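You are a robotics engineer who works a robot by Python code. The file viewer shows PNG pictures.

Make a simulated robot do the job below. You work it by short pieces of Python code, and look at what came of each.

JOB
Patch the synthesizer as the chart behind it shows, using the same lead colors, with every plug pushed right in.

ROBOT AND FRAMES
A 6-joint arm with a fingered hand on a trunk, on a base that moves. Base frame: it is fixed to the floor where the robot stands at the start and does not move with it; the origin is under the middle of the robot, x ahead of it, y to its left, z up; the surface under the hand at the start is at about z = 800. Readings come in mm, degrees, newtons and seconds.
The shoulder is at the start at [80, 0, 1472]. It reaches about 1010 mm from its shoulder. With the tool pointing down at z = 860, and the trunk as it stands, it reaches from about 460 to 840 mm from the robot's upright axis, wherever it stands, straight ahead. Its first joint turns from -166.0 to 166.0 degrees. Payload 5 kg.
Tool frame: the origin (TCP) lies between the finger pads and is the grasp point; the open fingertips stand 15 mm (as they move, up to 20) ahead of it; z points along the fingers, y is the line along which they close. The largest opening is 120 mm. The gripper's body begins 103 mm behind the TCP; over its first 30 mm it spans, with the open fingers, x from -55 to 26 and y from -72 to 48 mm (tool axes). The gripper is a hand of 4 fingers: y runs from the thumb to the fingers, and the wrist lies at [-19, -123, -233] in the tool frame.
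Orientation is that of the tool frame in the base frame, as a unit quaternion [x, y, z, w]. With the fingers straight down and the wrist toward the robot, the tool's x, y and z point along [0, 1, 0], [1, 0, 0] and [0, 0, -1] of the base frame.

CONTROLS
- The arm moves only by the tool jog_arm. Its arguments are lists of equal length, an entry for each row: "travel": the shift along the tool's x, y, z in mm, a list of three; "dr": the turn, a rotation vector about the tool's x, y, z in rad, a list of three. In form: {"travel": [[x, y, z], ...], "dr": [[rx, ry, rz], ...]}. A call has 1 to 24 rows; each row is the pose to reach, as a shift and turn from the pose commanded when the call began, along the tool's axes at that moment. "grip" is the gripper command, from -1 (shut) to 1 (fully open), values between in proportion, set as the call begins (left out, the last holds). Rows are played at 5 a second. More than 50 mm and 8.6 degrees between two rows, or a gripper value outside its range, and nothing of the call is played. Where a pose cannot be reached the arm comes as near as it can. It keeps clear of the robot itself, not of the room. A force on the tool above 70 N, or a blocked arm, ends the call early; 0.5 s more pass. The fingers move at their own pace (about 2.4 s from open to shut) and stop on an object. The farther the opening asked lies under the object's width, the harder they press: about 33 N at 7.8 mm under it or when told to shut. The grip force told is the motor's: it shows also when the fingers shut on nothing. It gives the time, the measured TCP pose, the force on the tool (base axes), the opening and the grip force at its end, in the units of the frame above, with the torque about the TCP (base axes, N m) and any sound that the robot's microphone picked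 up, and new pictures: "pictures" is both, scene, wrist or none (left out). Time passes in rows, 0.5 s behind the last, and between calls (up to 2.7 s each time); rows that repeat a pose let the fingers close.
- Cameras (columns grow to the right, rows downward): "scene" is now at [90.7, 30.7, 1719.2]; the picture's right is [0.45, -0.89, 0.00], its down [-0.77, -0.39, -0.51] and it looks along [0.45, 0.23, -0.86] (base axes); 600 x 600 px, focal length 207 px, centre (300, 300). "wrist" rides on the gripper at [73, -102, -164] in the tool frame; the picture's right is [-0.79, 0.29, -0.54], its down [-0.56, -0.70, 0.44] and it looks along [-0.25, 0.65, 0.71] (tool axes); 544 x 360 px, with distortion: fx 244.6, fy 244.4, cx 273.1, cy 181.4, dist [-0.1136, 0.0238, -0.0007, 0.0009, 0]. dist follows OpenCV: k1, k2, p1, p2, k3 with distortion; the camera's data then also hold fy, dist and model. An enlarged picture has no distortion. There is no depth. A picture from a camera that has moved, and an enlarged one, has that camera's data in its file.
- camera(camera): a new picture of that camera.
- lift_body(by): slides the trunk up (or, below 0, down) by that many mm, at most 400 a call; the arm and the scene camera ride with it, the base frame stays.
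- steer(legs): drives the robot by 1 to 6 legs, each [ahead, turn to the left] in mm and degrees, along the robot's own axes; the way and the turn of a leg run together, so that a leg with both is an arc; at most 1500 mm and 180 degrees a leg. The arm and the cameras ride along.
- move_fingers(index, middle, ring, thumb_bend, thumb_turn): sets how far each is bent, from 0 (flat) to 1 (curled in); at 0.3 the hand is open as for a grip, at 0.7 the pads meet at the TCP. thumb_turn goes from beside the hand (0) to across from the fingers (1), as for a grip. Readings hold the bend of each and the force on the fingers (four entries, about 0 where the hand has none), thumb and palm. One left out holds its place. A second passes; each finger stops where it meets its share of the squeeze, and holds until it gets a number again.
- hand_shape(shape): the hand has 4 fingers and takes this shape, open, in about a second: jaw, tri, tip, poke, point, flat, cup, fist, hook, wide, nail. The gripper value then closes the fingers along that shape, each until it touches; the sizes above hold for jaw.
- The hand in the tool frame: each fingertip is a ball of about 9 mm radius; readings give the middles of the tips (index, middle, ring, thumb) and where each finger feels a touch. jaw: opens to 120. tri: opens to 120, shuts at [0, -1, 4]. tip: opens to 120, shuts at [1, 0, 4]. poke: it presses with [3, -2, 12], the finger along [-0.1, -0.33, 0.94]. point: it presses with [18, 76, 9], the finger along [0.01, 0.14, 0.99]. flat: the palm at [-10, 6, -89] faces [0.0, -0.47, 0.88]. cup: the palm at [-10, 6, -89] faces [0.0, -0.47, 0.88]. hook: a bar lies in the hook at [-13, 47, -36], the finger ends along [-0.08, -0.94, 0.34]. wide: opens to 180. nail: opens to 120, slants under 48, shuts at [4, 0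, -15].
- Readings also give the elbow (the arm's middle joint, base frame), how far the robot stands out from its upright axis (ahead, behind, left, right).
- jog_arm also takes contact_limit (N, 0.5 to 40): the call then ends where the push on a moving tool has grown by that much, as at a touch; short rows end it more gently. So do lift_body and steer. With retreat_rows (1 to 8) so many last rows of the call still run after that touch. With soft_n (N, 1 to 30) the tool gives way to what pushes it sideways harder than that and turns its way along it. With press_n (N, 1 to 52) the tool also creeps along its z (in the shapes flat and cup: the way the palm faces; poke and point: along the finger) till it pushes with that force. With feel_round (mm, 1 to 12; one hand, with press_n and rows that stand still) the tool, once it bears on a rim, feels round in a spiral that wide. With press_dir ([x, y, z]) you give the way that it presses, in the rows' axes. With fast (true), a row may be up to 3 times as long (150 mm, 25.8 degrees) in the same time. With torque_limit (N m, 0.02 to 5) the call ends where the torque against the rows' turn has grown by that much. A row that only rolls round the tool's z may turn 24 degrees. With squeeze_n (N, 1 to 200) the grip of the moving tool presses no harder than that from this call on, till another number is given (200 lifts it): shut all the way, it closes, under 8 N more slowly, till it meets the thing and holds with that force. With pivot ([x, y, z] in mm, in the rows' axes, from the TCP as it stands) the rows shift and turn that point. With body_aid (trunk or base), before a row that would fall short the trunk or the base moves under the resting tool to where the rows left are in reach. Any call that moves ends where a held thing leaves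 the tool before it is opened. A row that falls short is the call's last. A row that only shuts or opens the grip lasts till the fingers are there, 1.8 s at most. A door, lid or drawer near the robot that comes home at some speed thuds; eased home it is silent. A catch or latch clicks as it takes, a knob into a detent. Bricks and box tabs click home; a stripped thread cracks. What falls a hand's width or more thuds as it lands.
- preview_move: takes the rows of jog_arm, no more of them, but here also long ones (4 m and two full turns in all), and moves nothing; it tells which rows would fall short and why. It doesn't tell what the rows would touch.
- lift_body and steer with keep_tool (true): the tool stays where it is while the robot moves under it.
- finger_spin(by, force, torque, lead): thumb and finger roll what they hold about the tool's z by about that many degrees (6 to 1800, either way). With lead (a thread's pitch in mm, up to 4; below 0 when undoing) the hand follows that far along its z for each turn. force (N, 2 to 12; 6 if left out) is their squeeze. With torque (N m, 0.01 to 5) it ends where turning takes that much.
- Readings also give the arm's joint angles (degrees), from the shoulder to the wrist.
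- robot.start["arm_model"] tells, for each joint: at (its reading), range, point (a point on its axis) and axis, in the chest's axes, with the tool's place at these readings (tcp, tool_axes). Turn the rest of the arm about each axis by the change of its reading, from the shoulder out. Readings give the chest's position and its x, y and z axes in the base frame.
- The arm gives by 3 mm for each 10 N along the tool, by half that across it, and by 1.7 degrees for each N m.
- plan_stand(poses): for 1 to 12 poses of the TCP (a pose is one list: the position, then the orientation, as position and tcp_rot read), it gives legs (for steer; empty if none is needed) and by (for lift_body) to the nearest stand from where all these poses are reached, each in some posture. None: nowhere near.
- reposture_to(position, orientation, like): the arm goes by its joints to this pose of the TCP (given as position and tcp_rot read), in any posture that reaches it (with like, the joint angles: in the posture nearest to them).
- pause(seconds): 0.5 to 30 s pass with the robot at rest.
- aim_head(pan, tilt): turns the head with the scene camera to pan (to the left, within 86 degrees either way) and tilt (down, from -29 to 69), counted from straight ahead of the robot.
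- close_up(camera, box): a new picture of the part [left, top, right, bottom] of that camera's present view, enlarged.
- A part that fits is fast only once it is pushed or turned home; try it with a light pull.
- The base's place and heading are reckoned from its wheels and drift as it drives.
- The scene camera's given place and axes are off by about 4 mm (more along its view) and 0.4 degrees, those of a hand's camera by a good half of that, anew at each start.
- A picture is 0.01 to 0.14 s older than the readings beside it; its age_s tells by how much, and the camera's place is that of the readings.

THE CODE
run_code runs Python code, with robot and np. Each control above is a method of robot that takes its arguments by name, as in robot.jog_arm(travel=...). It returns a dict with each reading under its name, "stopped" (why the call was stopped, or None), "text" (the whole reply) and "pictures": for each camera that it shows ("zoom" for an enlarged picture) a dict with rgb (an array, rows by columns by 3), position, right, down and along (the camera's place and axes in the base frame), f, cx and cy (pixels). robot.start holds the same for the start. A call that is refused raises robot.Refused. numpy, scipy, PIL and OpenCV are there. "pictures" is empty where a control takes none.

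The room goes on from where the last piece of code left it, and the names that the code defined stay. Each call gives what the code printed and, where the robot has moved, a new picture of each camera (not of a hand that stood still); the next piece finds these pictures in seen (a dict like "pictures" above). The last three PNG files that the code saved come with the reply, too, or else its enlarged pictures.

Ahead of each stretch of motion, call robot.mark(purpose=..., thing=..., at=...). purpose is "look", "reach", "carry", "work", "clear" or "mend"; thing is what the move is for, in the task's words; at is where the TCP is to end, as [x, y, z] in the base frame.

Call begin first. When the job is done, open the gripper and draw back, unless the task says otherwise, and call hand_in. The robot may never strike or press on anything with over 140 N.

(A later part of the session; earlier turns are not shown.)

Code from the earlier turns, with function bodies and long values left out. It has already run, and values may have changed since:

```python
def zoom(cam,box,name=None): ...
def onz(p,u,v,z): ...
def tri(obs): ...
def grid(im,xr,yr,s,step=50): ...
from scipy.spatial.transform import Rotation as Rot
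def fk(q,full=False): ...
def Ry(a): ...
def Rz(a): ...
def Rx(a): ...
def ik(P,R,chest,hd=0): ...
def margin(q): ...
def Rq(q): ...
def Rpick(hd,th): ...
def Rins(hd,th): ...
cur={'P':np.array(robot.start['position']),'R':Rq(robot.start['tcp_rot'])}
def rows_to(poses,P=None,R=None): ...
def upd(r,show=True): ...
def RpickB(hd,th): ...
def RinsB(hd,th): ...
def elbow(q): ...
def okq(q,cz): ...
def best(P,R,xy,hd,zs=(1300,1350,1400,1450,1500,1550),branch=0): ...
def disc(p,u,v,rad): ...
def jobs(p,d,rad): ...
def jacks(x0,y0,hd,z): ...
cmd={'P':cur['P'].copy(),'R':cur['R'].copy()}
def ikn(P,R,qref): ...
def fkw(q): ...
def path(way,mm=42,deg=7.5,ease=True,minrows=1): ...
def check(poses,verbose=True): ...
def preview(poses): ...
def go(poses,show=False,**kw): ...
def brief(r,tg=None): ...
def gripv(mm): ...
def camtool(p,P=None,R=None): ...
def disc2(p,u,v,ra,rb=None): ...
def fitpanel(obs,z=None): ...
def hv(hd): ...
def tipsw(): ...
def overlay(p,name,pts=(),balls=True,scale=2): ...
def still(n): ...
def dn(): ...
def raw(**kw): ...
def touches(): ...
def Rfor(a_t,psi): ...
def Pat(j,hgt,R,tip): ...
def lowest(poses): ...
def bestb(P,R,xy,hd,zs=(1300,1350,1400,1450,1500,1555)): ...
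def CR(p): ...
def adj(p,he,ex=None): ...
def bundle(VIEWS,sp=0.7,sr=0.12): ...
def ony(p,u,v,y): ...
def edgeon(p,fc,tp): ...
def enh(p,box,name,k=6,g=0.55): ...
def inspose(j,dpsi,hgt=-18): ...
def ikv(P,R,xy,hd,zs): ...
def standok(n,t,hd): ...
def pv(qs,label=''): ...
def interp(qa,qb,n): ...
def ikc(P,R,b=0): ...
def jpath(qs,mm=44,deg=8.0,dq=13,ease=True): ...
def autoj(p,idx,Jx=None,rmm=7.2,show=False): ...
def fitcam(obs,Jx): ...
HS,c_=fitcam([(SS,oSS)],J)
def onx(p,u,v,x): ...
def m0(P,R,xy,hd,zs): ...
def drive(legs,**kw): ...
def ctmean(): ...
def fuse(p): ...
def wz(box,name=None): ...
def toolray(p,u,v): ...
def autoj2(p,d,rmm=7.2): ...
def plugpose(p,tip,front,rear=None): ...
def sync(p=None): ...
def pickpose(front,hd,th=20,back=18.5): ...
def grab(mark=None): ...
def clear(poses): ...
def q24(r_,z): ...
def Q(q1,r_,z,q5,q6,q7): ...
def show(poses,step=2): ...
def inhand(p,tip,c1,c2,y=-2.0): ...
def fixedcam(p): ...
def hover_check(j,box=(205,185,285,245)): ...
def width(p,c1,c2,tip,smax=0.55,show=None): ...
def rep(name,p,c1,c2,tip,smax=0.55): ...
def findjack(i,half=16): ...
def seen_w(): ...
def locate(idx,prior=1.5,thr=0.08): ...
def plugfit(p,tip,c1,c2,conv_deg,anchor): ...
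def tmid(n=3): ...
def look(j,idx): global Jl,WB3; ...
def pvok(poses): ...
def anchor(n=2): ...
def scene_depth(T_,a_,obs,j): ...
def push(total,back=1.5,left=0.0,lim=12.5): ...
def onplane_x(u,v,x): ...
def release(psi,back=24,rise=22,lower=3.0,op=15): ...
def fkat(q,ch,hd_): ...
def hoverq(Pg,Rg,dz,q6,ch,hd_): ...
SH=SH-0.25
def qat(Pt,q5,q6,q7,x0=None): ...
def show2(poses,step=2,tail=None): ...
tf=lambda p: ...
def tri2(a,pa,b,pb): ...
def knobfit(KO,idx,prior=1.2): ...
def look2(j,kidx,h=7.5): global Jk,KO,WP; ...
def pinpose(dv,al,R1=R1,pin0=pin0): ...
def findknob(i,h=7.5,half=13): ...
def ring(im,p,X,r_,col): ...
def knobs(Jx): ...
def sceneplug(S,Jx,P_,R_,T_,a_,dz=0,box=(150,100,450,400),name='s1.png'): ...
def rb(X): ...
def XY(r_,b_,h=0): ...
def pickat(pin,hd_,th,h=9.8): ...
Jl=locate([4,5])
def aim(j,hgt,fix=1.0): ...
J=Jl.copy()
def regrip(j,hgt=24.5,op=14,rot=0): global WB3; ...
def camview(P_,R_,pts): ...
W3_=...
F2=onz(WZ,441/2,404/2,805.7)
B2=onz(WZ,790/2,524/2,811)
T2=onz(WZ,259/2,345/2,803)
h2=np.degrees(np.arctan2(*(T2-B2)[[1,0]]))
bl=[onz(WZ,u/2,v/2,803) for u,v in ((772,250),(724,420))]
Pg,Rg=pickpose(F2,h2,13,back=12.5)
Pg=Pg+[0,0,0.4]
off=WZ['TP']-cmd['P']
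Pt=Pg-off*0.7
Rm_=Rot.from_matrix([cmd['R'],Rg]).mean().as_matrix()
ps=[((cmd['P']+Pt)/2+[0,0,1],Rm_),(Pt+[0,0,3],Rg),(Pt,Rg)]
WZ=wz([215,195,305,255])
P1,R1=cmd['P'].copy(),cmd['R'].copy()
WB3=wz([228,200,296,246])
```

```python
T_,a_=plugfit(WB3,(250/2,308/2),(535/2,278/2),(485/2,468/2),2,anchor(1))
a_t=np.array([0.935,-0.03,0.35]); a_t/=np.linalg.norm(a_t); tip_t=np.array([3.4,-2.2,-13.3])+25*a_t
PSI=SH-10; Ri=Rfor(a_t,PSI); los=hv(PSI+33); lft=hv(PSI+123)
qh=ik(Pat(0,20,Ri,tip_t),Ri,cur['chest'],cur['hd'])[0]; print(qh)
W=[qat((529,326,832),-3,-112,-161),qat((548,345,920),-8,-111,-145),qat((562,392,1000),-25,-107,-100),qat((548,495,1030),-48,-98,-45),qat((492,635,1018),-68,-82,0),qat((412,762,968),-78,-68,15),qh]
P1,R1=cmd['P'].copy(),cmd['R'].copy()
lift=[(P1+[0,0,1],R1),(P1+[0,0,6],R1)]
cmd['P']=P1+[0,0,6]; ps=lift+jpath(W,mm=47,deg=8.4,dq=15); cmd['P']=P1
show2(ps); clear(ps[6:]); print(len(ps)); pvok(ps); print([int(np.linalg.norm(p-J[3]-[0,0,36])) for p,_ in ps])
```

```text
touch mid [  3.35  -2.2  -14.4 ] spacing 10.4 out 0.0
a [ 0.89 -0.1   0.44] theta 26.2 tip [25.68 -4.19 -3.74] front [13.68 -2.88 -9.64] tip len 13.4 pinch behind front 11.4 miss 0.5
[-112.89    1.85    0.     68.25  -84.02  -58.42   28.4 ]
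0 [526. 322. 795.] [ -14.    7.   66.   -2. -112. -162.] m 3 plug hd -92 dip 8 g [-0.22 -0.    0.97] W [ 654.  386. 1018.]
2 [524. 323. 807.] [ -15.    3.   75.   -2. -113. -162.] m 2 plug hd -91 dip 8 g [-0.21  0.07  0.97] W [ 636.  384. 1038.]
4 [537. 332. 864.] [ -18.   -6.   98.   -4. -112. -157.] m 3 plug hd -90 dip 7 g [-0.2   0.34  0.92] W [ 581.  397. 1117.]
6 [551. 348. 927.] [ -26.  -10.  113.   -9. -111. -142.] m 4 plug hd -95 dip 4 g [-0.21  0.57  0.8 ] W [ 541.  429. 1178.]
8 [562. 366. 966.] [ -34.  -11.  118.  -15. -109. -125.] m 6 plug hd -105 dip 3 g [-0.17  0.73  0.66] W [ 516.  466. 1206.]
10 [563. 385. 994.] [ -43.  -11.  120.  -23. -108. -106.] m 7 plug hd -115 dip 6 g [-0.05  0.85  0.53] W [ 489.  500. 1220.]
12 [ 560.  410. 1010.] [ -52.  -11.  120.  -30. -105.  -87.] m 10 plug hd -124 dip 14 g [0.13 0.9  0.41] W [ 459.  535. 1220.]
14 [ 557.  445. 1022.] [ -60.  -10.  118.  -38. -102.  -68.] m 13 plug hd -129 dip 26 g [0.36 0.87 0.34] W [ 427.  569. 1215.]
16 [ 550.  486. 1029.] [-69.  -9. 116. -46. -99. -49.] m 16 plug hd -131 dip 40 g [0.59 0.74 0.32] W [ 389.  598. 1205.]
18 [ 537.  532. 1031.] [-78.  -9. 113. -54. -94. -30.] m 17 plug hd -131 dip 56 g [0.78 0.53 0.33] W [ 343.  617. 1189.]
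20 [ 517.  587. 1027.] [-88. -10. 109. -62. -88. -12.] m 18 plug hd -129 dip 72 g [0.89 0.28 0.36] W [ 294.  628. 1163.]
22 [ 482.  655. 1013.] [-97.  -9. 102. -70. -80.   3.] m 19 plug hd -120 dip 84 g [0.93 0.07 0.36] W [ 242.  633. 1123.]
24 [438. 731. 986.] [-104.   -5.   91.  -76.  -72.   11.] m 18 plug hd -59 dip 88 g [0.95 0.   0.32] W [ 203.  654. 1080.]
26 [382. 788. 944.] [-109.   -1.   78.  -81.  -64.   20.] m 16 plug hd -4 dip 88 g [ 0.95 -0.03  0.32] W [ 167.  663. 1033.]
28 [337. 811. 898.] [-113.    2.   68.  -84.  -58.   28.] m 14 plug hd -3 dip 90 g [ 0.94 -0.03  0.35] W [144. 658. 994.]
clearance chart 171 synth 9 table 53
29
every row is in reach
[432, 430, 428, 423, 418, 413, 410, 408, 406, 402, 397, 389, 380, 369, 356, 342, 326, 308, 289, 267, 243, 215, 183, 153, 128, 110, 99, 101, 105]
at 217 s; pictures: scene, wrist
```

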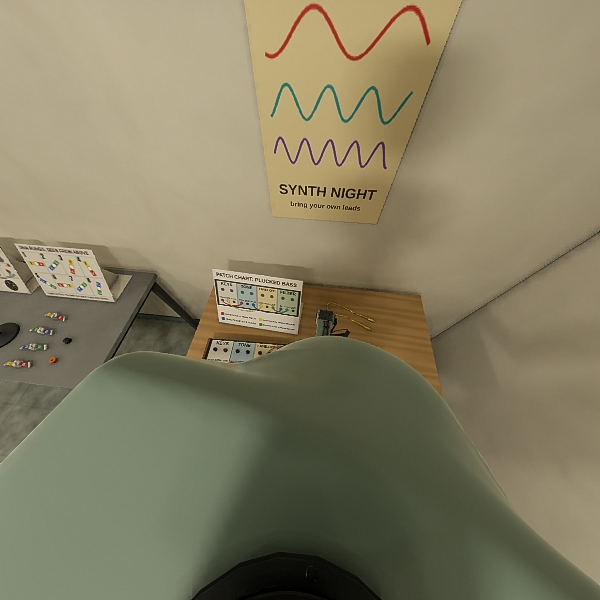

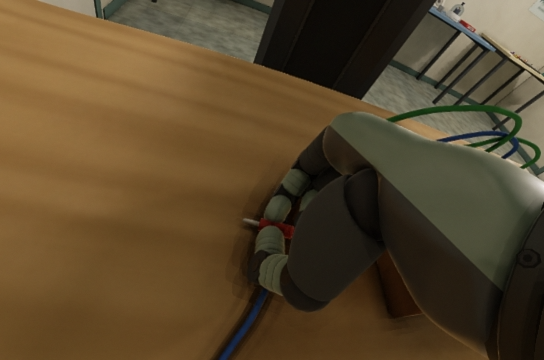

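```python
W=[qat((529,326,832),-3,-112,-161),qat((552,352,900),-4,-112,-145),qat((570,388,935),-8,-112,-95),qat((572,425,960),-22,-111,-42),qat((552,500,1000),-48,-103,-3),qat((492,635,1010),-70,-83,10),qat((412,762,965),-79,-68,17),qh]
cmd['P']=P1+[0,0,6]; ps=lift+jpath(W,mm=47,deg=8.4,dq=15); cmd['P']=P1
show2(ps); clear(ps[6:]); lowest(ps[6:]); print(len(ps)); pvok(ps); print([int(np.linalg.norm(p-J[3]-[0,0,36])) for p,_ in ps])
print([np.round(r_.T@(J[3]+[0,0,30]-p)/np.linalg.norm(J[3]+[0,0,30]-p),1).tolist() for p,r_ in ps[::3]])
```

```text
0 [526. 322. 795.] [ -14.    7.   66.   -2. -112. -162.] m 3 plug hd -92 dip 8 g [-0.22 -0.    0.97] W [ 654.  386. 1018.]
2 [522. 322. 805.] [ -15.    3.   75.   -2. -113. -162.] m 2 plug hd -91 dip 8 g [-0.21  0.07  0.97] W [ 633.  384. 1037.]
4 [544. 337. 866.] [ -18.   -5.   98.   -3. -112. -156.] m 3 plug hd -91 dip 8 g [-0.19  0.34  0.92] W [ 589.  399. 1119.]
6 [550. 356. 903.] [ -24.   -7.  105.   -5. -112. -137.] m 3 plug hd -102 dip 5 g [-0.21  0.49  0.84] W [ 570.  429. 1156.]
8 [560. 369. 917.] [ -27.   -4.  105.   -6. -112. -118.] m 3 plug hd -117 dip 3 g [-0.22  0.58  0.78] W [ 579.  453. 1167.]
10 [570. 384. 932.] [ -30.   -2.  104.   -7. -112. -100.] m 3 plug hd -132 dip 4 g [-0.18  0.66  0.72] W [ 589.  476. 1179.]
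12 [570. 397. 942.] [ -33.    0.  103.  -10. -112.  -82.] m 3 plug hd -147 dip 6 g [-0.12  0.74  0.67] W [ 592.  498. 1185.]
14 [573. 407. 950.] [ -35.    2.  102.  -14. -112.  -65.] m 3 plug hd -161 dip 10 g [-0.02  0.79  0.61] W [ 593.  518. 1189.]
16 [573. 419. 958.] [ -39.    3.  101.  -20. -111.  -49.] m 4 plug hd -173 dip 17 g [0.13 0.82 0.56] W [ 587.  541. 1191.]
18 [569. 437. 966.] [ -44.    2.  102.  -27. -110.  -32.] m 5 plug hd 177 dip 29 g [0.34 0.77 0.55] W [ 561.  570. 1194.]
20 [562. 463. 981.] [ -53.    0.  106.  -36. -108.  -17.] m 7 plug hd 170 dip 44 g [0.55 0.61 0.57] W [ 506.  599. 1201.]
22 [553. 497. 999.] [ -64.   -3.  109.  -47. -103.   -4.] m 12 plug hd 164 dip 60 g [0.71 0.37 0.6 ] W [ 435.  624. 1198.]
24 [ 538.  540. 1005.] [-77.  -6. 108. -57. -97.   3.] m 18 plug hd 167 dip 71 g [0.81 0.19 0.55] W [ 359.  638. 1173.]
26 [ 516.  589. 1008.] [-88.  -8. 105. -65. -89.   7.] m 18 plug hd 173 dip 80 g [0.88 0.07 0.48] W [ 296.  637. 1146.]
28 [ 484.  650. 1009.] [-97.  -9. 101. -71. -81.  11.] m 19 plug hd 155 dip 87 g [ 0.91 -0.03  0.41] W [ 244.  634. 1118.]
30 [440. 728. 985.] [-103.   -5.   90.  -77.  -72.   15.] m 18 plug hd 25 dip 89 g [ 0.94 -0.04  0.34] W [ 204.  653. 1077.]
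32 [383. 787. 943.] [-109.   -1.   78.  -81.  -64.   20.] m 16 plug hd -2 dip 88 g [ 0.95 -0.03  0.31] W [ 167.  662. 1031.]
34 [337. 811. 898.] [-113.    2.   68.  -84.  -58.   28.] m 14 plug hd -3 dip 90 g [ 0.94 -0.03  0.35] W [144. 658. 994.]
clearance chart 89 synth 9 table 53
cam [173. 687. 884.]; camc [180. 688. 863.]; wrist [144. 658. 994.]; knuck [228. 837. 907.]; thenar [252. 739. 903.]; ring [547. 412. 916.]; 
35
every row is in reach
[432, 430, 428, 423, 416, 408, 402, 398, 396, 394, 390, 385, 381, 378, 375, 372, 367, 361, 352, 343, 333, 321, 308, 292, 273, 253, 232, 209, 184, 154, 128, 109, 98, 100, 105]
[[-0.8, 0.5, -0.4], [-0.8, 0.4, -0.4], [-0.6, 0.6, -0.5], [-0.2, 0.8, -0.6], [0.3, 0.8, -0.6], [0.7, 0.5, -0.5], [0.9, 0.2, -0.4], [0.9, -0.1, -0.4], [0.9, -0.1, -0.5], [0.9, -0.0, -0.5], [0.9, -0.3, -0.3], [0.3, -1.0, 0.0]]
at 217 s; pictures: scene, wrist
```

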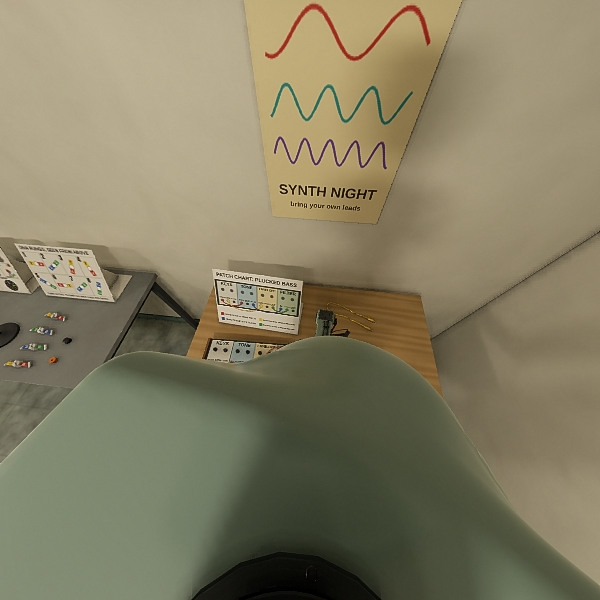

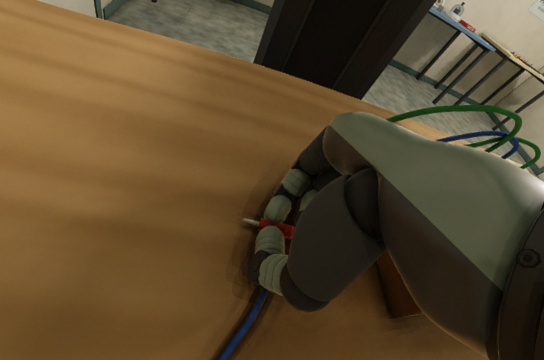

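```python
robot.mark(purpose='carry',thing='red lead, second plug to KEYS PITCH',at=Pat(0,-14,Ri,tip_t).tolist())
psA,psB=ps[:24],ps[24:]
r=go(psA,grip=-1,squeeze_n=20)
WB3=wz([228,200,296,246]); enh(WB3,[0,0,544,358],'e1.png',2,0.7)
S=adj(zoom('scene',[225,290,345,380],'s1.png'),HS)
```

```text
clock: 222.4; position: [546.2, 518.1, 1004.1]; force: [-0.3, 0.1, -0.5]; wrist_torque: [-0.02, 0.03, -0.03]; opening: 0.6; gripper_force: 20.2; finger forces: [16.5, 0.0, 0.0, 0.0, 17.5, 0.1]; fingertips: [[6.0, 7.3, -15.3], [-11.3, -2.9, -68.8], [-32.7, -5.5, -78.0], [2.0, -13.7, -17.1]]; touch: [[3.7, 2.4, -12.7], -, -, [2.8, -7.1, -12.5]]; joint angles: [-71.1, -4.6, 0.0, 108.3, -52.7, -100.4, 0.3]; joints allow a turn about the tool's z of: [50.0, -60.0]
  err [0.16 0.61 0.73] [-0.23 -0.23  0.19] chest z 1552.6
at 223 s; pictures: scene, wrist, e1.png, s1.png
```

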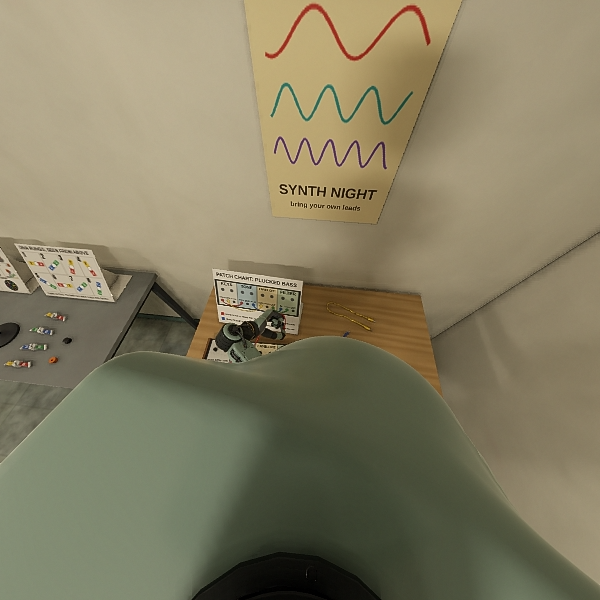

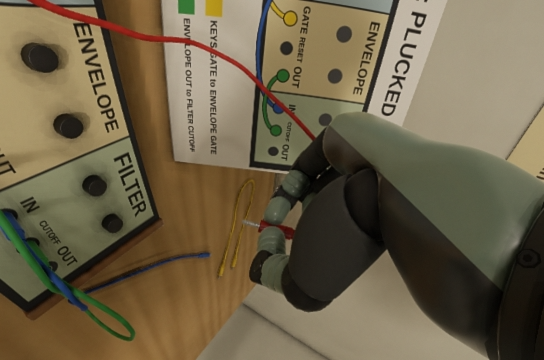

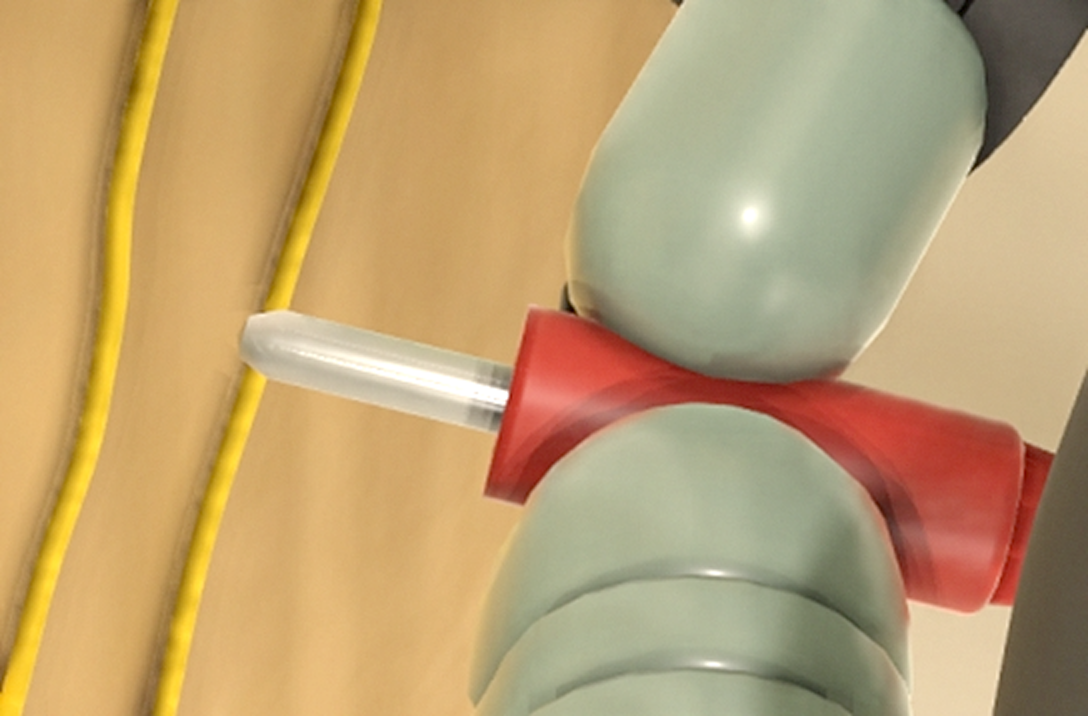

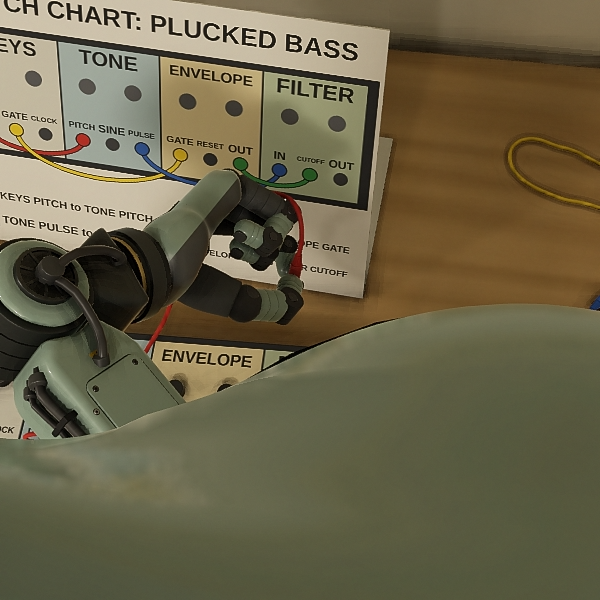

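```python
a_t=np.array([0.915,-0.08,0.395]); a_t/=np.linalg.norm(a_t); tip_t=np.array([3.3,-2.3,-12.6])+24.8*a_t
Ri=Rfor(a_t,PSI); qh=ik(Pat(0,20,Ri,tip_t),Ri,cur['chest'],cur['hd'])[0]
psB=jpath([qat((505,640,1008),-69,-84,10),qat((420,770,962),-79,-68,19),qh],mm=44,deg=8); psB+=[psB[-1]]
show2(psB); clear(psB)
r=go(psB)
look(0,[0,1,2])
S=adj(zoom('scene',[205,325,265,385],'s1.png'),HS)
```

```text
0 [ 544.  529. 1006.] [-73.  -5. 108. -54. -99.   1.] m 16 plug hd 176 dip 68 g [0.79 0.23 0.57] W [ 379.  637. 1182.]
2 [ 530.  582. 1011.] [-84.  -6. 105. -62. -91.   6.] m 18 plug hd -172 dip 78 g [0.86 0.1  0.51] W [ 320.  648. 1158.]
4 [ 504.  643. 1008.] [-93.  -6. 100. -69. -84.  10.] m 18 plug hd -151 dip 85 g [ 0.9  -0.    0.43] W [ 267.  653. 1126.]
6 [466. 715. 990.] [-100.   -4.   91.  -75.  -75.   14.] m 18 plug hd -66 dip 87 g [ 0.93 -0.05  0.36] W [ 225.  667. 1088.]
8 [414. 774. 958.] [-106.   -1.   81.  -79.  -67.   20.] m 16 plug hd -31 dip 86 g [ 0.94 -0.05  0.33] W [ 187.  674. 1048.]
10 [352. 808. 911.] [-111.    1.   72.  -83.  -59.   29.] m 15 plug hd -11 dip 89 g [ 0.92 -0.07  0.37] W [ 155.  659. 1007.]
12 [336. 812. 897.] [-112.    1.   70.  -84.  -57.   31.] m 15 plug hd -5 dip 90 g [ 0.92 -0.08  0.39] W [149. 654. 997.]
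clearance chart 158 synth 9 table 56
clock: 227.5; position: [336.5, 812.5, 897.4]; force: [0.8, 0.0, 0.0]; wrist_torque: [-0.02, 0.01, -0.02]; opening: 0.6; gripper_force: 20.2; finger forces: [18.9, 0.1, 0.1, 0.0, 16.9, 0.0]; fingertips: [[6.0, 7.3, -15.3], [-11.3, -2.9, -68.8], [-32.7, -5.5, -78.0], [2.0, -13.7, -17.1]]; touch: [[4.4, 1.9, -11.2], -, -, [4.5, -6.5, -11.5]]; joint angles: [-112.4, 0.9, 0.0, 70.1, -83.6, -57.0, 30.9]; joints allow a turn about the tool's z of: [40.0, -130.0]
  err [0.6  0.98 0.05] [-0.16 -0.24  0.04] chest z 1552.6
  jack 0 score 0.58 off (left,vert) [-0.47 -0.99]
  jack 1 score 0.57 off (left,vert) [-0.33 -0.87]
  jack 2 score 0.59 off (left,vert) [-0.2  -0.78]
  fit [ 0.92  0.24 -0.96 -0.06  0.02 -0.01] cost 1.0 res [ 0.25 -0.04 -0.26  0.03  0.05  0.01]
tip-J [-0.23  0.72 21.53] depth 0.3 left 0.7 tip expected at px [235.11 312.53]
at 228 s; pictures: scene, wrist, e1.png, s1.png
```

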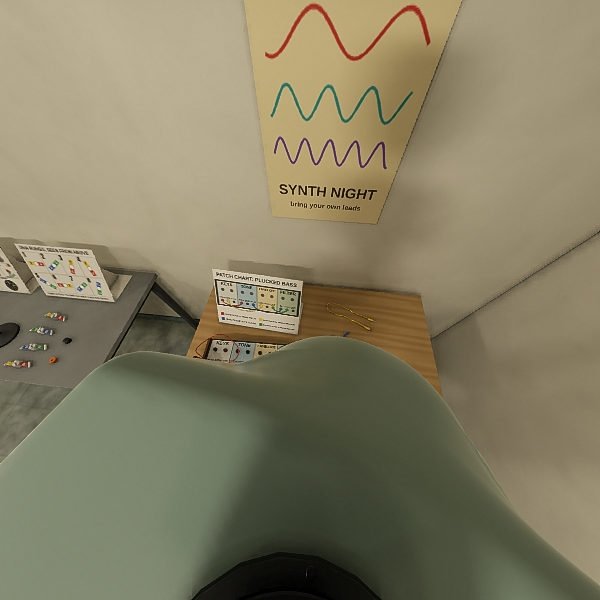

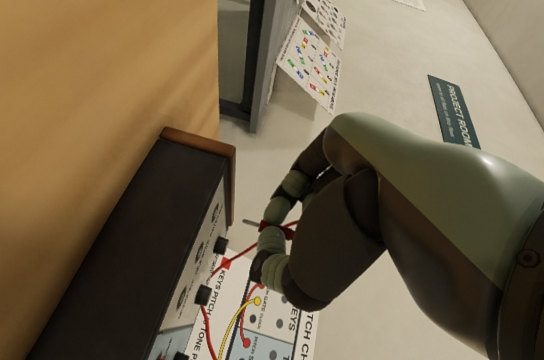

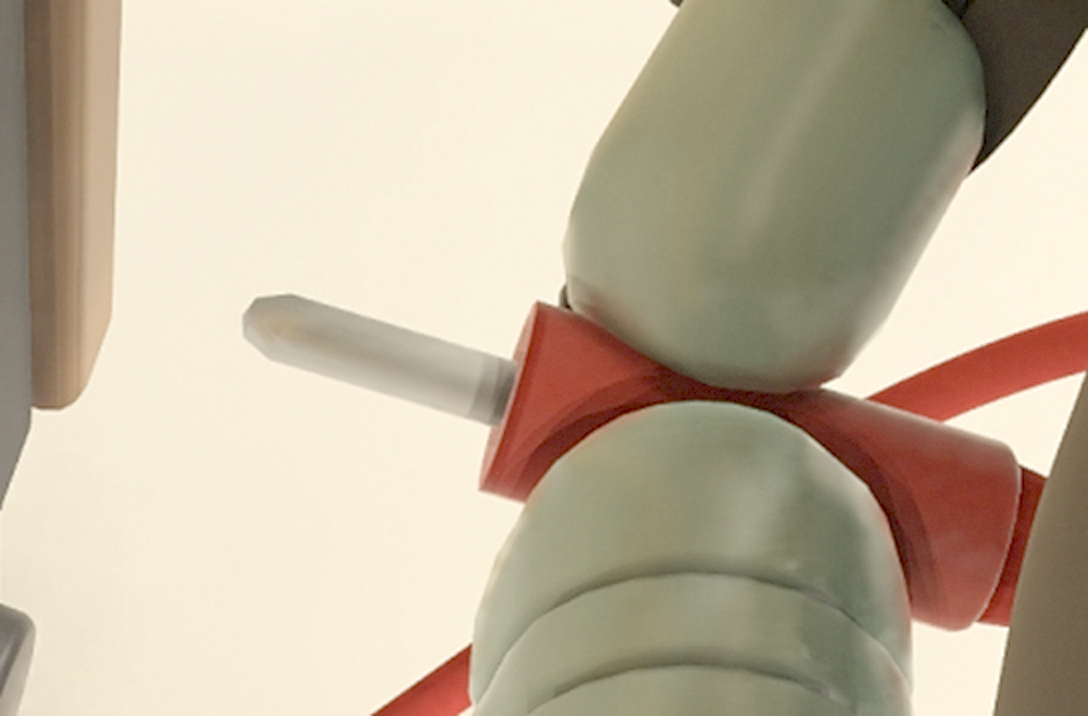

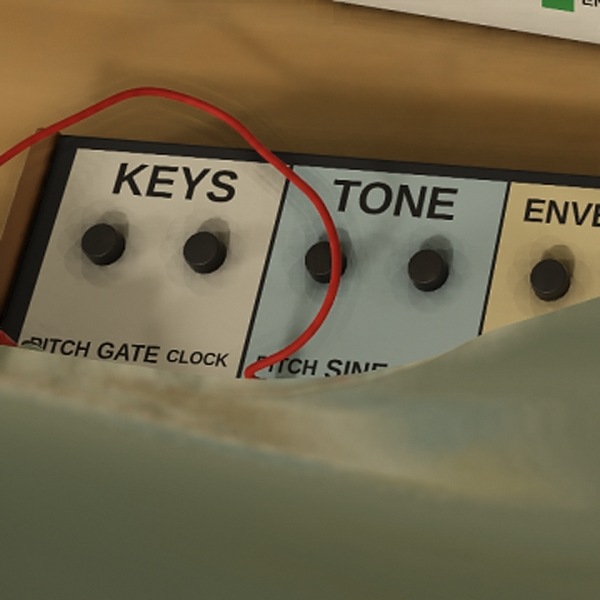

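```python
T_,a_=plugfit(WB3,(247/2,319/2),(539/2,302/2),(481/2,488/2),-4.5,anchor(1))
q_=fixedcam(WB3); o,d1=toolray(q_,539/2,302/2); _,d2=toolray(q_,481/2,488/2); print('dist by width',9.7/np.arccos(d1@d2),'by anchor',np.linalg.norm(T_-a_*13.6-o))
d=WB3['TP']+WB3['TR']@T_-Jl[0]; print('tip-J',d,'depth %.1f left %.1f'%(d@los,d@lft),WB3['TR']@a_)
for fx in (0,0.5,1):
    tip_t=T_.copy(); a_t=a_/np.linalg.norm(a_); Pn,Rn=aim(0,2.6,fx); print(fx); lowest([(Pn,Rn)]); lowest([(Pn-[0,0,10],Rn)])
```

```text
touch mid [  4.45  -2.3  -11.35] spacing 8.4 out 2.2
a [ 0.94 -0.12  0.33] theta 19.5 tip [25.23 -4.11 -2.59] front [12.3  -2.41 -7.18] tip len 13.8 pinch behind front 8.6 miss 1.1
dist by width 192.91202871137367 by anchor 192.78210769171466
tip-J [ 0.25  0.91 22.17] depth 0.8 left 0.5 [-0.06 -0.05 -1.  ]
0
cam [171. 686. 868.]; camc [177. 689. 846.]; wrist [149. 653. 977.]; knuck [228. 835. 894.]; thenar [252. 738. 885.]; ring [323. 814. 934.]; 
cam [171. 686. 858.]; camc [177. 689. 836.]; wrist [149. 653. 967.]; knuck [228. 835. 884.]; thenar [252. 738. 875.]; ring [323. 814. 924.]; 
0.5
cam [171. 686. 860.]; camc [177. 689. 839.]; wrist [145. 650. 968.]; knuck [227. 834. 892.]; thenar [251. 737. 881.]; ring [321. 812. 934.]; 
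cam [171. 686. 850.]; camc [177. 689. 829.]; wrist [145. 650. 958.]; knuck [227. 834. 882.]; thenar [251. 737. 871.]; ring [321. 812. 924.]; 
1
cam [171. 686. 853.]; camc [178. 689. 832.]; wrist [142. 647. 959.]; knuck [226. 833. 890.]; thenar [250. 737. 877.]; ring [319. 810. 934.]; 
cam [171. 686. 843.]; camc [178. 689. 822.]; wrist [142. 647. 949.]; knuck [226. 833. 880.]; thenar [250. 737. 867.]; ring [319. 810. 924.];
at 228 s; pictures: none, as the robot has not moved
```

```python
J=Jl.copy(); Pn,Rn=aim(0,2.8,0.7)
r=go(path([(Pn+[0,0,5],Rn),(Pn,Rn)],mm=7,deg=2.5)+[(Pn,Rn)])
look(0,[0,1,2])
```

```text
clock: 228.6; position: [336.3, 809.5, 878.2]; force: [0.0, -0.9, -0.8]; wrist_torque: [-0.02, 0.02, 0.02]; opening: 0.6; gripper_force: 19.5; finger forces: [18.8, 0.1, 0.1, 0.0, 17.0, 0.1]; fingertips: [[6.0, 7.3, -15.3], [-11.3, -2.9, -68.8], [-32.7, -5.5, -78.0], [2.0, -13.7, -17.1]]; touch: [[3.6, 2.2, -11.4], -, -, [3.8, -7.6, -11.1]]; joint angles: [-113.2, 2.9, 0.0, 61.4, -90.9, -58.4, 40.6]; joints allow a turn about the tool's z of: [30.0, -130.0]
  err [ 1.54 -0.26 -0.36] [-0.11 -0.24 -0.23] chest z 1552.6
  jack 0 score 0.29 off (left,vert) [-0.83  0.75]
  jack 1 score 0.49 off (left,vert) [-0.87  0.72]
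  jack 2 score 0.74 off (left,vert) [-0.87  0.66]
  fit [ 0.24 -0.83  0.64  0.02 -0.03 -0.01] cost 0.5 res [-0.02  0.08 -0.01 -0.14  0.    0.05]
tip-J [ 1.16 -1.22  1.49] depth 0.1 left -1.7 tip expected at px [247.02 317.72]
at 229 s; pictures: scene, wrist, e1.png
```

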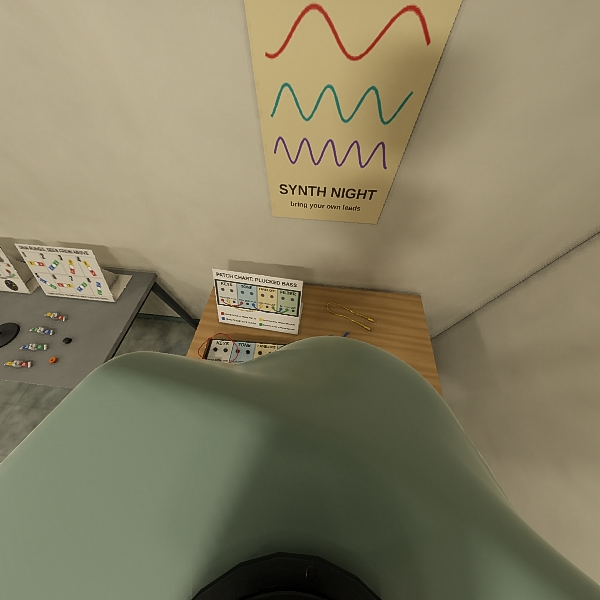

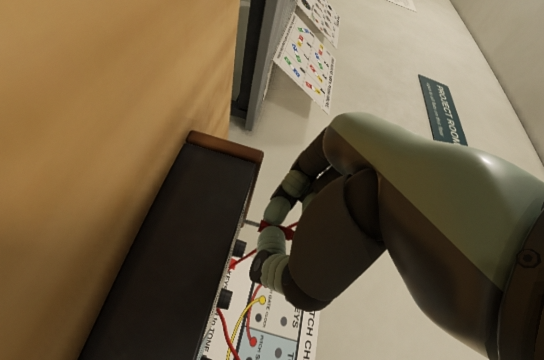

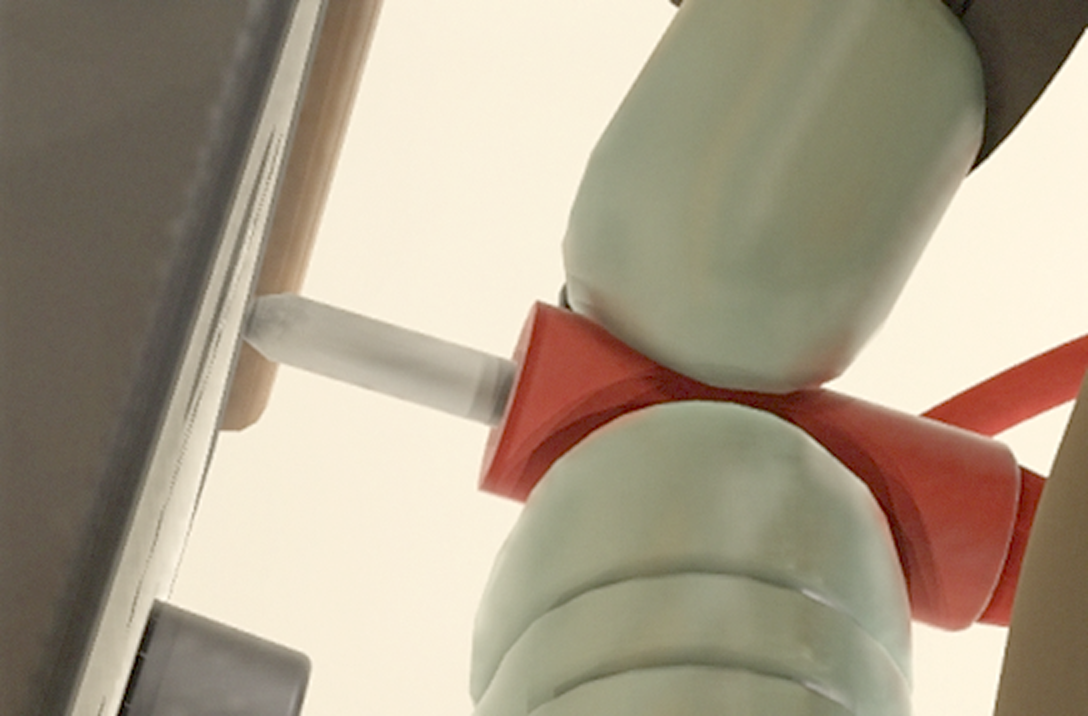

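```python
J=Jl.copy(); P1,R1=cmd['P'].copy(),cmd['R'].copy(); dv=lft*1.7-los*0.1+[0,0,0.4]
r=go([(P1+dv,R1)]*2)
look(0,[0,1,2])
```

```text
clock: 229.1; position: [335.0, 812.1, 878.8]; force: [-0.9, -0.3, -0.1]; wrist_torque: [-0.02, 0.0, 0.0]; opening: 0.6; gripper_force: 20.3; finger forces: [18.8, 0.0, 0.0, 0.0, 17.0, 0.0]; fingertips: [[6.0, 7.3, -15.3], [-11.3, -2.9, -68.8], [-32.7, -5.5, -78.0], [2.0, -13.7, -17.1]]; touch: [[3.5, 1.6, -11.4], -, -, [4.3, -6.7, -10.7]]; joint angles: [-113.2, 3.2, 0.0, 61.1, -90.9, -58.4, 40.6]; joints allow a turn about the tool's z of: [30.0, -130.0]
  err [ 1.42  1.12 -0.16] [-0.12 -0.08 -0.23] chest z 1552.6
  jack 0 score 0.23 off (left,vert) [1.83 0.36]
  jack 1 score 0.40 off (left,vert) [1.96 0.36]
  jack 2 score 0.46 off (left,vert) [1.69 0.33]
  fit [-1.26  1.41  0.34 -0.01 -0.03 -0.01] cost 4.0 res [ 0.35 -0.4  -0.69  2.23  0.18 -0.36]
tip-J [0.91 1.07 1.35] depth 1.4 left 0.2 tip expected at px [247.16 317.87]
at 229 s; pictures: scene, wrist, e1.png
```

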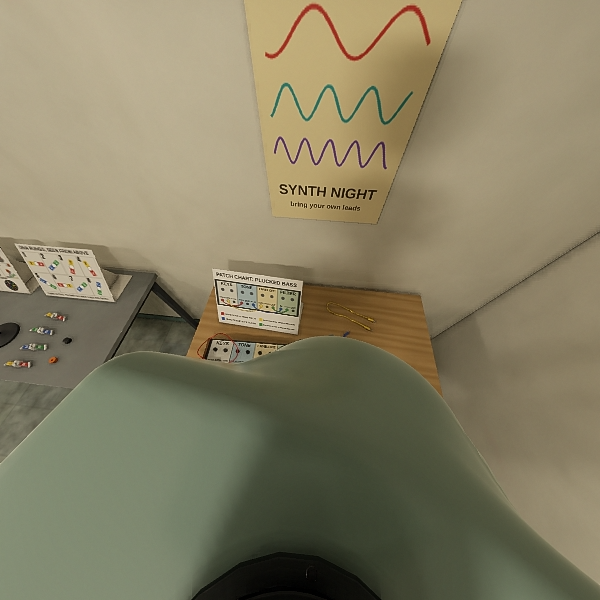

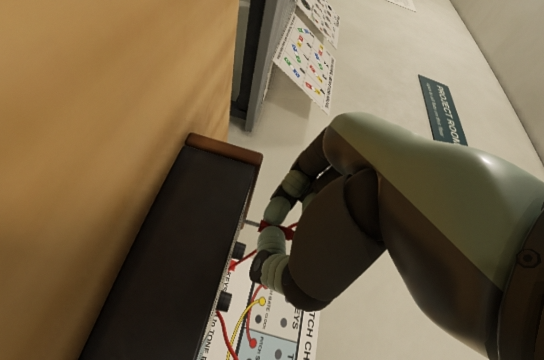

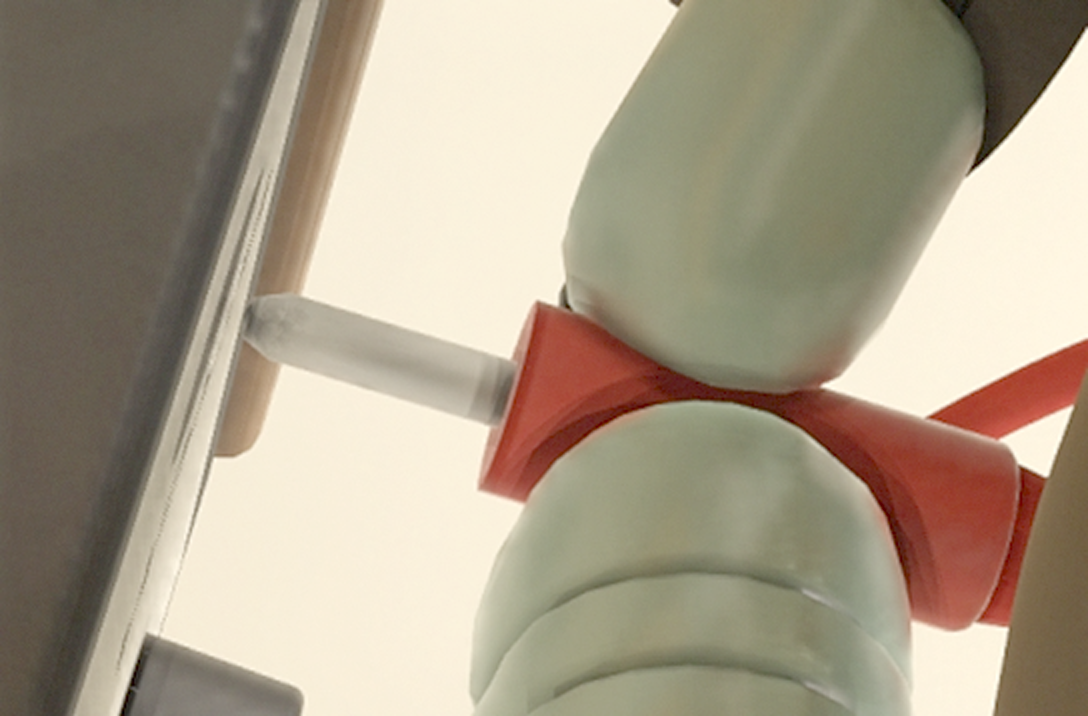

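```python
Jsave=J.copy(); J=Jl.copy()
KO={}
for i in range(3):
    o=findknob(i,9)
    if o: KO[i]=o; print(i,o[2])
S=adj(zoom('scene',[200,345,230,375]),HS)
sceneplug(S,Jl,WB3['TP'],WB3['TR'],tip_t,a_t,box=(100,130,400,430))
```

```text
0 [-1.62 19.35 11.15]
1 [ 0.03 16.35 11.2 ]
[665. -24.] [1237.   22.] [1918.   78.] [2495.  124.] [3183.  180.] [189. 625.] [133. 585.]
at 229 s; pictures: s1.png
```

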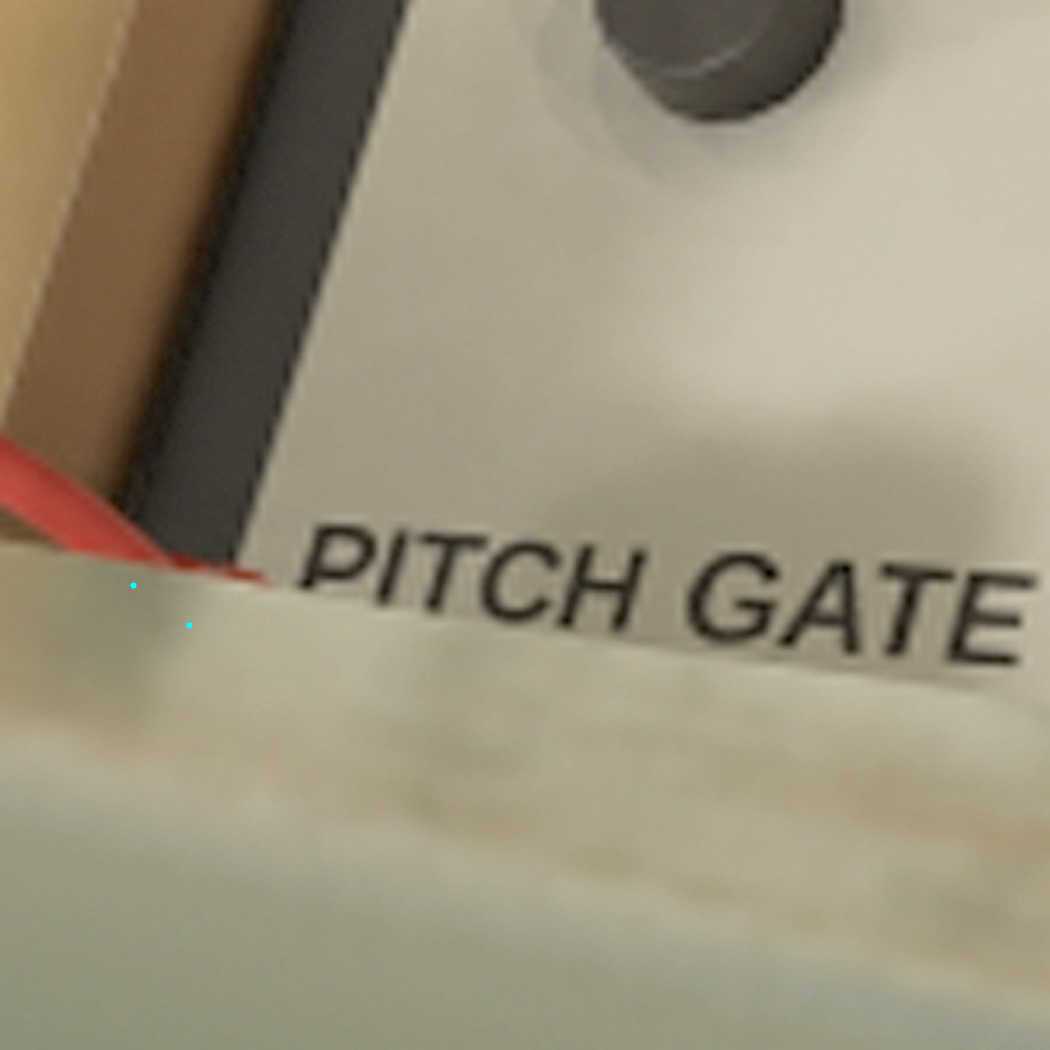

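```python
P1,R1=cmd['P'].copy(),cmd['R'].copy(); dv=-los*1.3-lft*0.1
r=go([(P1+dv,R1)]+[(P1+dv-[0,0,k],R1) for k in (0.6,1.8,3.1,4.4)])
WB3=wz([228,200,296,246]); enh(WB3,[0,0,544,358],'e1.png',2,0.5)
```

```text
clock: 230.4; position: [334.5, 808.8, 874.7]; force: [0.6, 0.3, 0.4]; wrist_torque: [-0.01, -0.04, -0.01]; opening: 0.5; gripper_force: 19.5; finger forces: [18.5, 0.0, 0.0, 0.1, 17.3, 0.1]; fingertips: [[6.0, 7.3, -15.3], [-11.3, -2.9, -68.8], [-32.7, -5.5, -78.0], [0.6, -13.9, -16.2]]; touch: [[3.7, 2.3, -11.0], -, -, [4.2, -6.8, -11.3]]; joint angles: [-113.5, 3.5, 0.0, 60.0, -91.3, -58.6, 41.5]; joints allow a turn about the tool's z of: [30.0, -120.0]
  err [ 1.84 -1.26  0.14] [-0.12 -0.08 -0.23] chest z 1552.6
at 230 s; pictures: scene, wrist, e1.png
```

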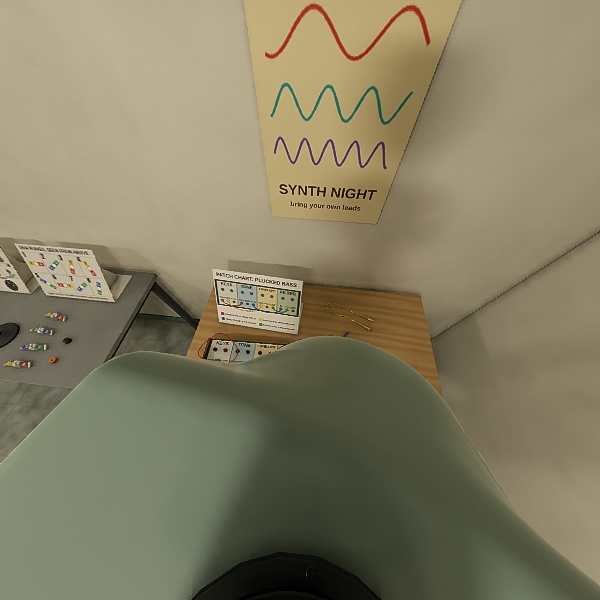

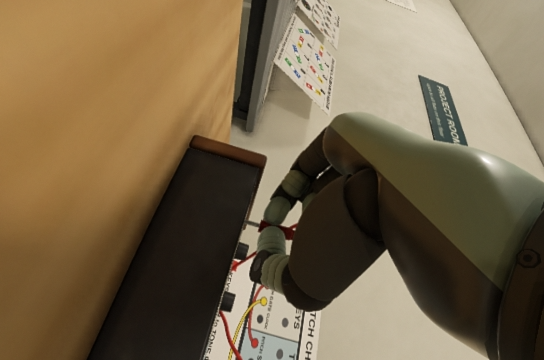

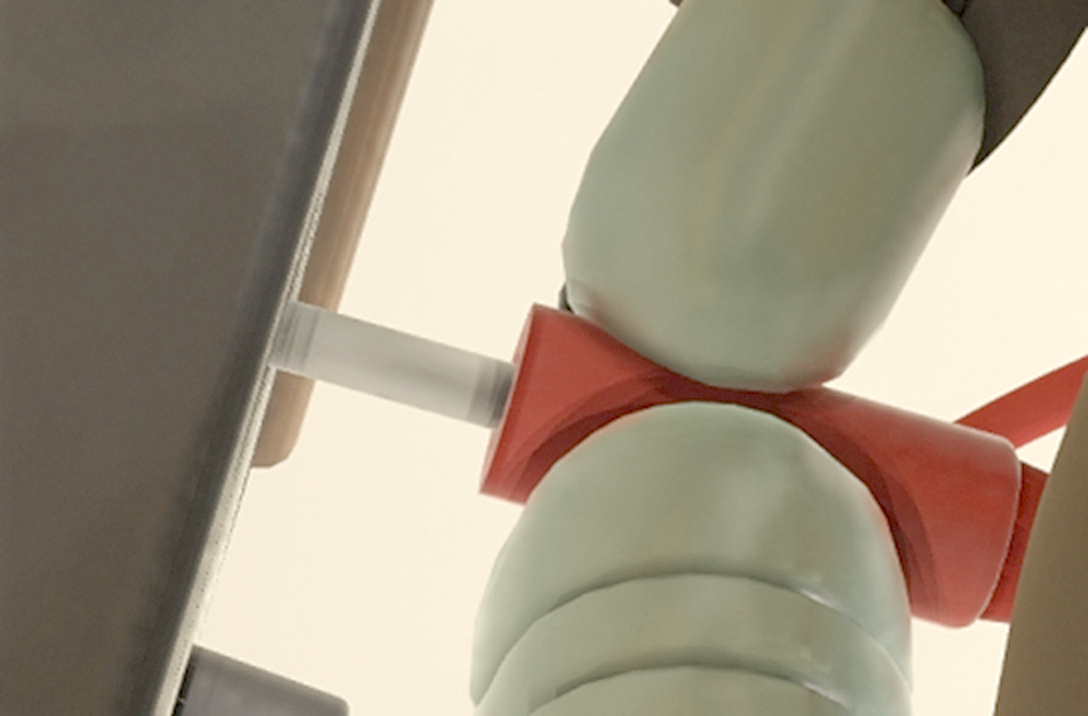

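```python
robot.mark(purpose='work',thing='red plug, push into KEYS PITCH',at=(cmd['P']-[0,0,11]).tolist())
P1,R1=cmd['P'].copy(),cmd['R'].copy()
r=go([(P1-los*0.1*k-[0,0,k],R1) for k in (1.6,3.2,4.8,6.5)])
WB3=wz([228,200,296,246]); enh(WB3,[0,0,544,358],'e1.png',2,0.5); print([t[2]-854.1 for t in tipsw()]); print(WB3['position'])
```

```text
clock: 231.7; position: [332.3, 808.7, 868.5]; force: [0.4, -0.7, 1.7]; wrist_torque: [0.02, 0.01, 0.01]; opening: 0.2; gripper_force: 14.6; finger forces: [18.1, 0.0, 0.1, 0.1, 16.5, 0.0]; fingertips: [[6.2, 8.2, -12.7], [-11.3, -2.9, -68.8], [-32.7, -5.5, -78.0], [-0.7, -12.1, -16.0]]; touch: [[5.3, 1.8, -7.8], -, -, [3.0, -7.0, -8.1]]; joint angles: [-113.7, 4.1, 0.0, 57.9, -92.2, -58.9, 43.5]; joints allow a turn about the tool's z of: [20.0, -120.0]
  err [ 0.13 -0.93  0.44] [-0.03  0.02 -0.15] chest z 1550.9
[np.float64(14.045205973017346), np.float64(48.90385123503734), np.float64(71.74338043956925), np.float64(19.362948877056738)]
[169.32 688.46 849.39]
at 232 s; pictures: scene, wrist, e1.png
```

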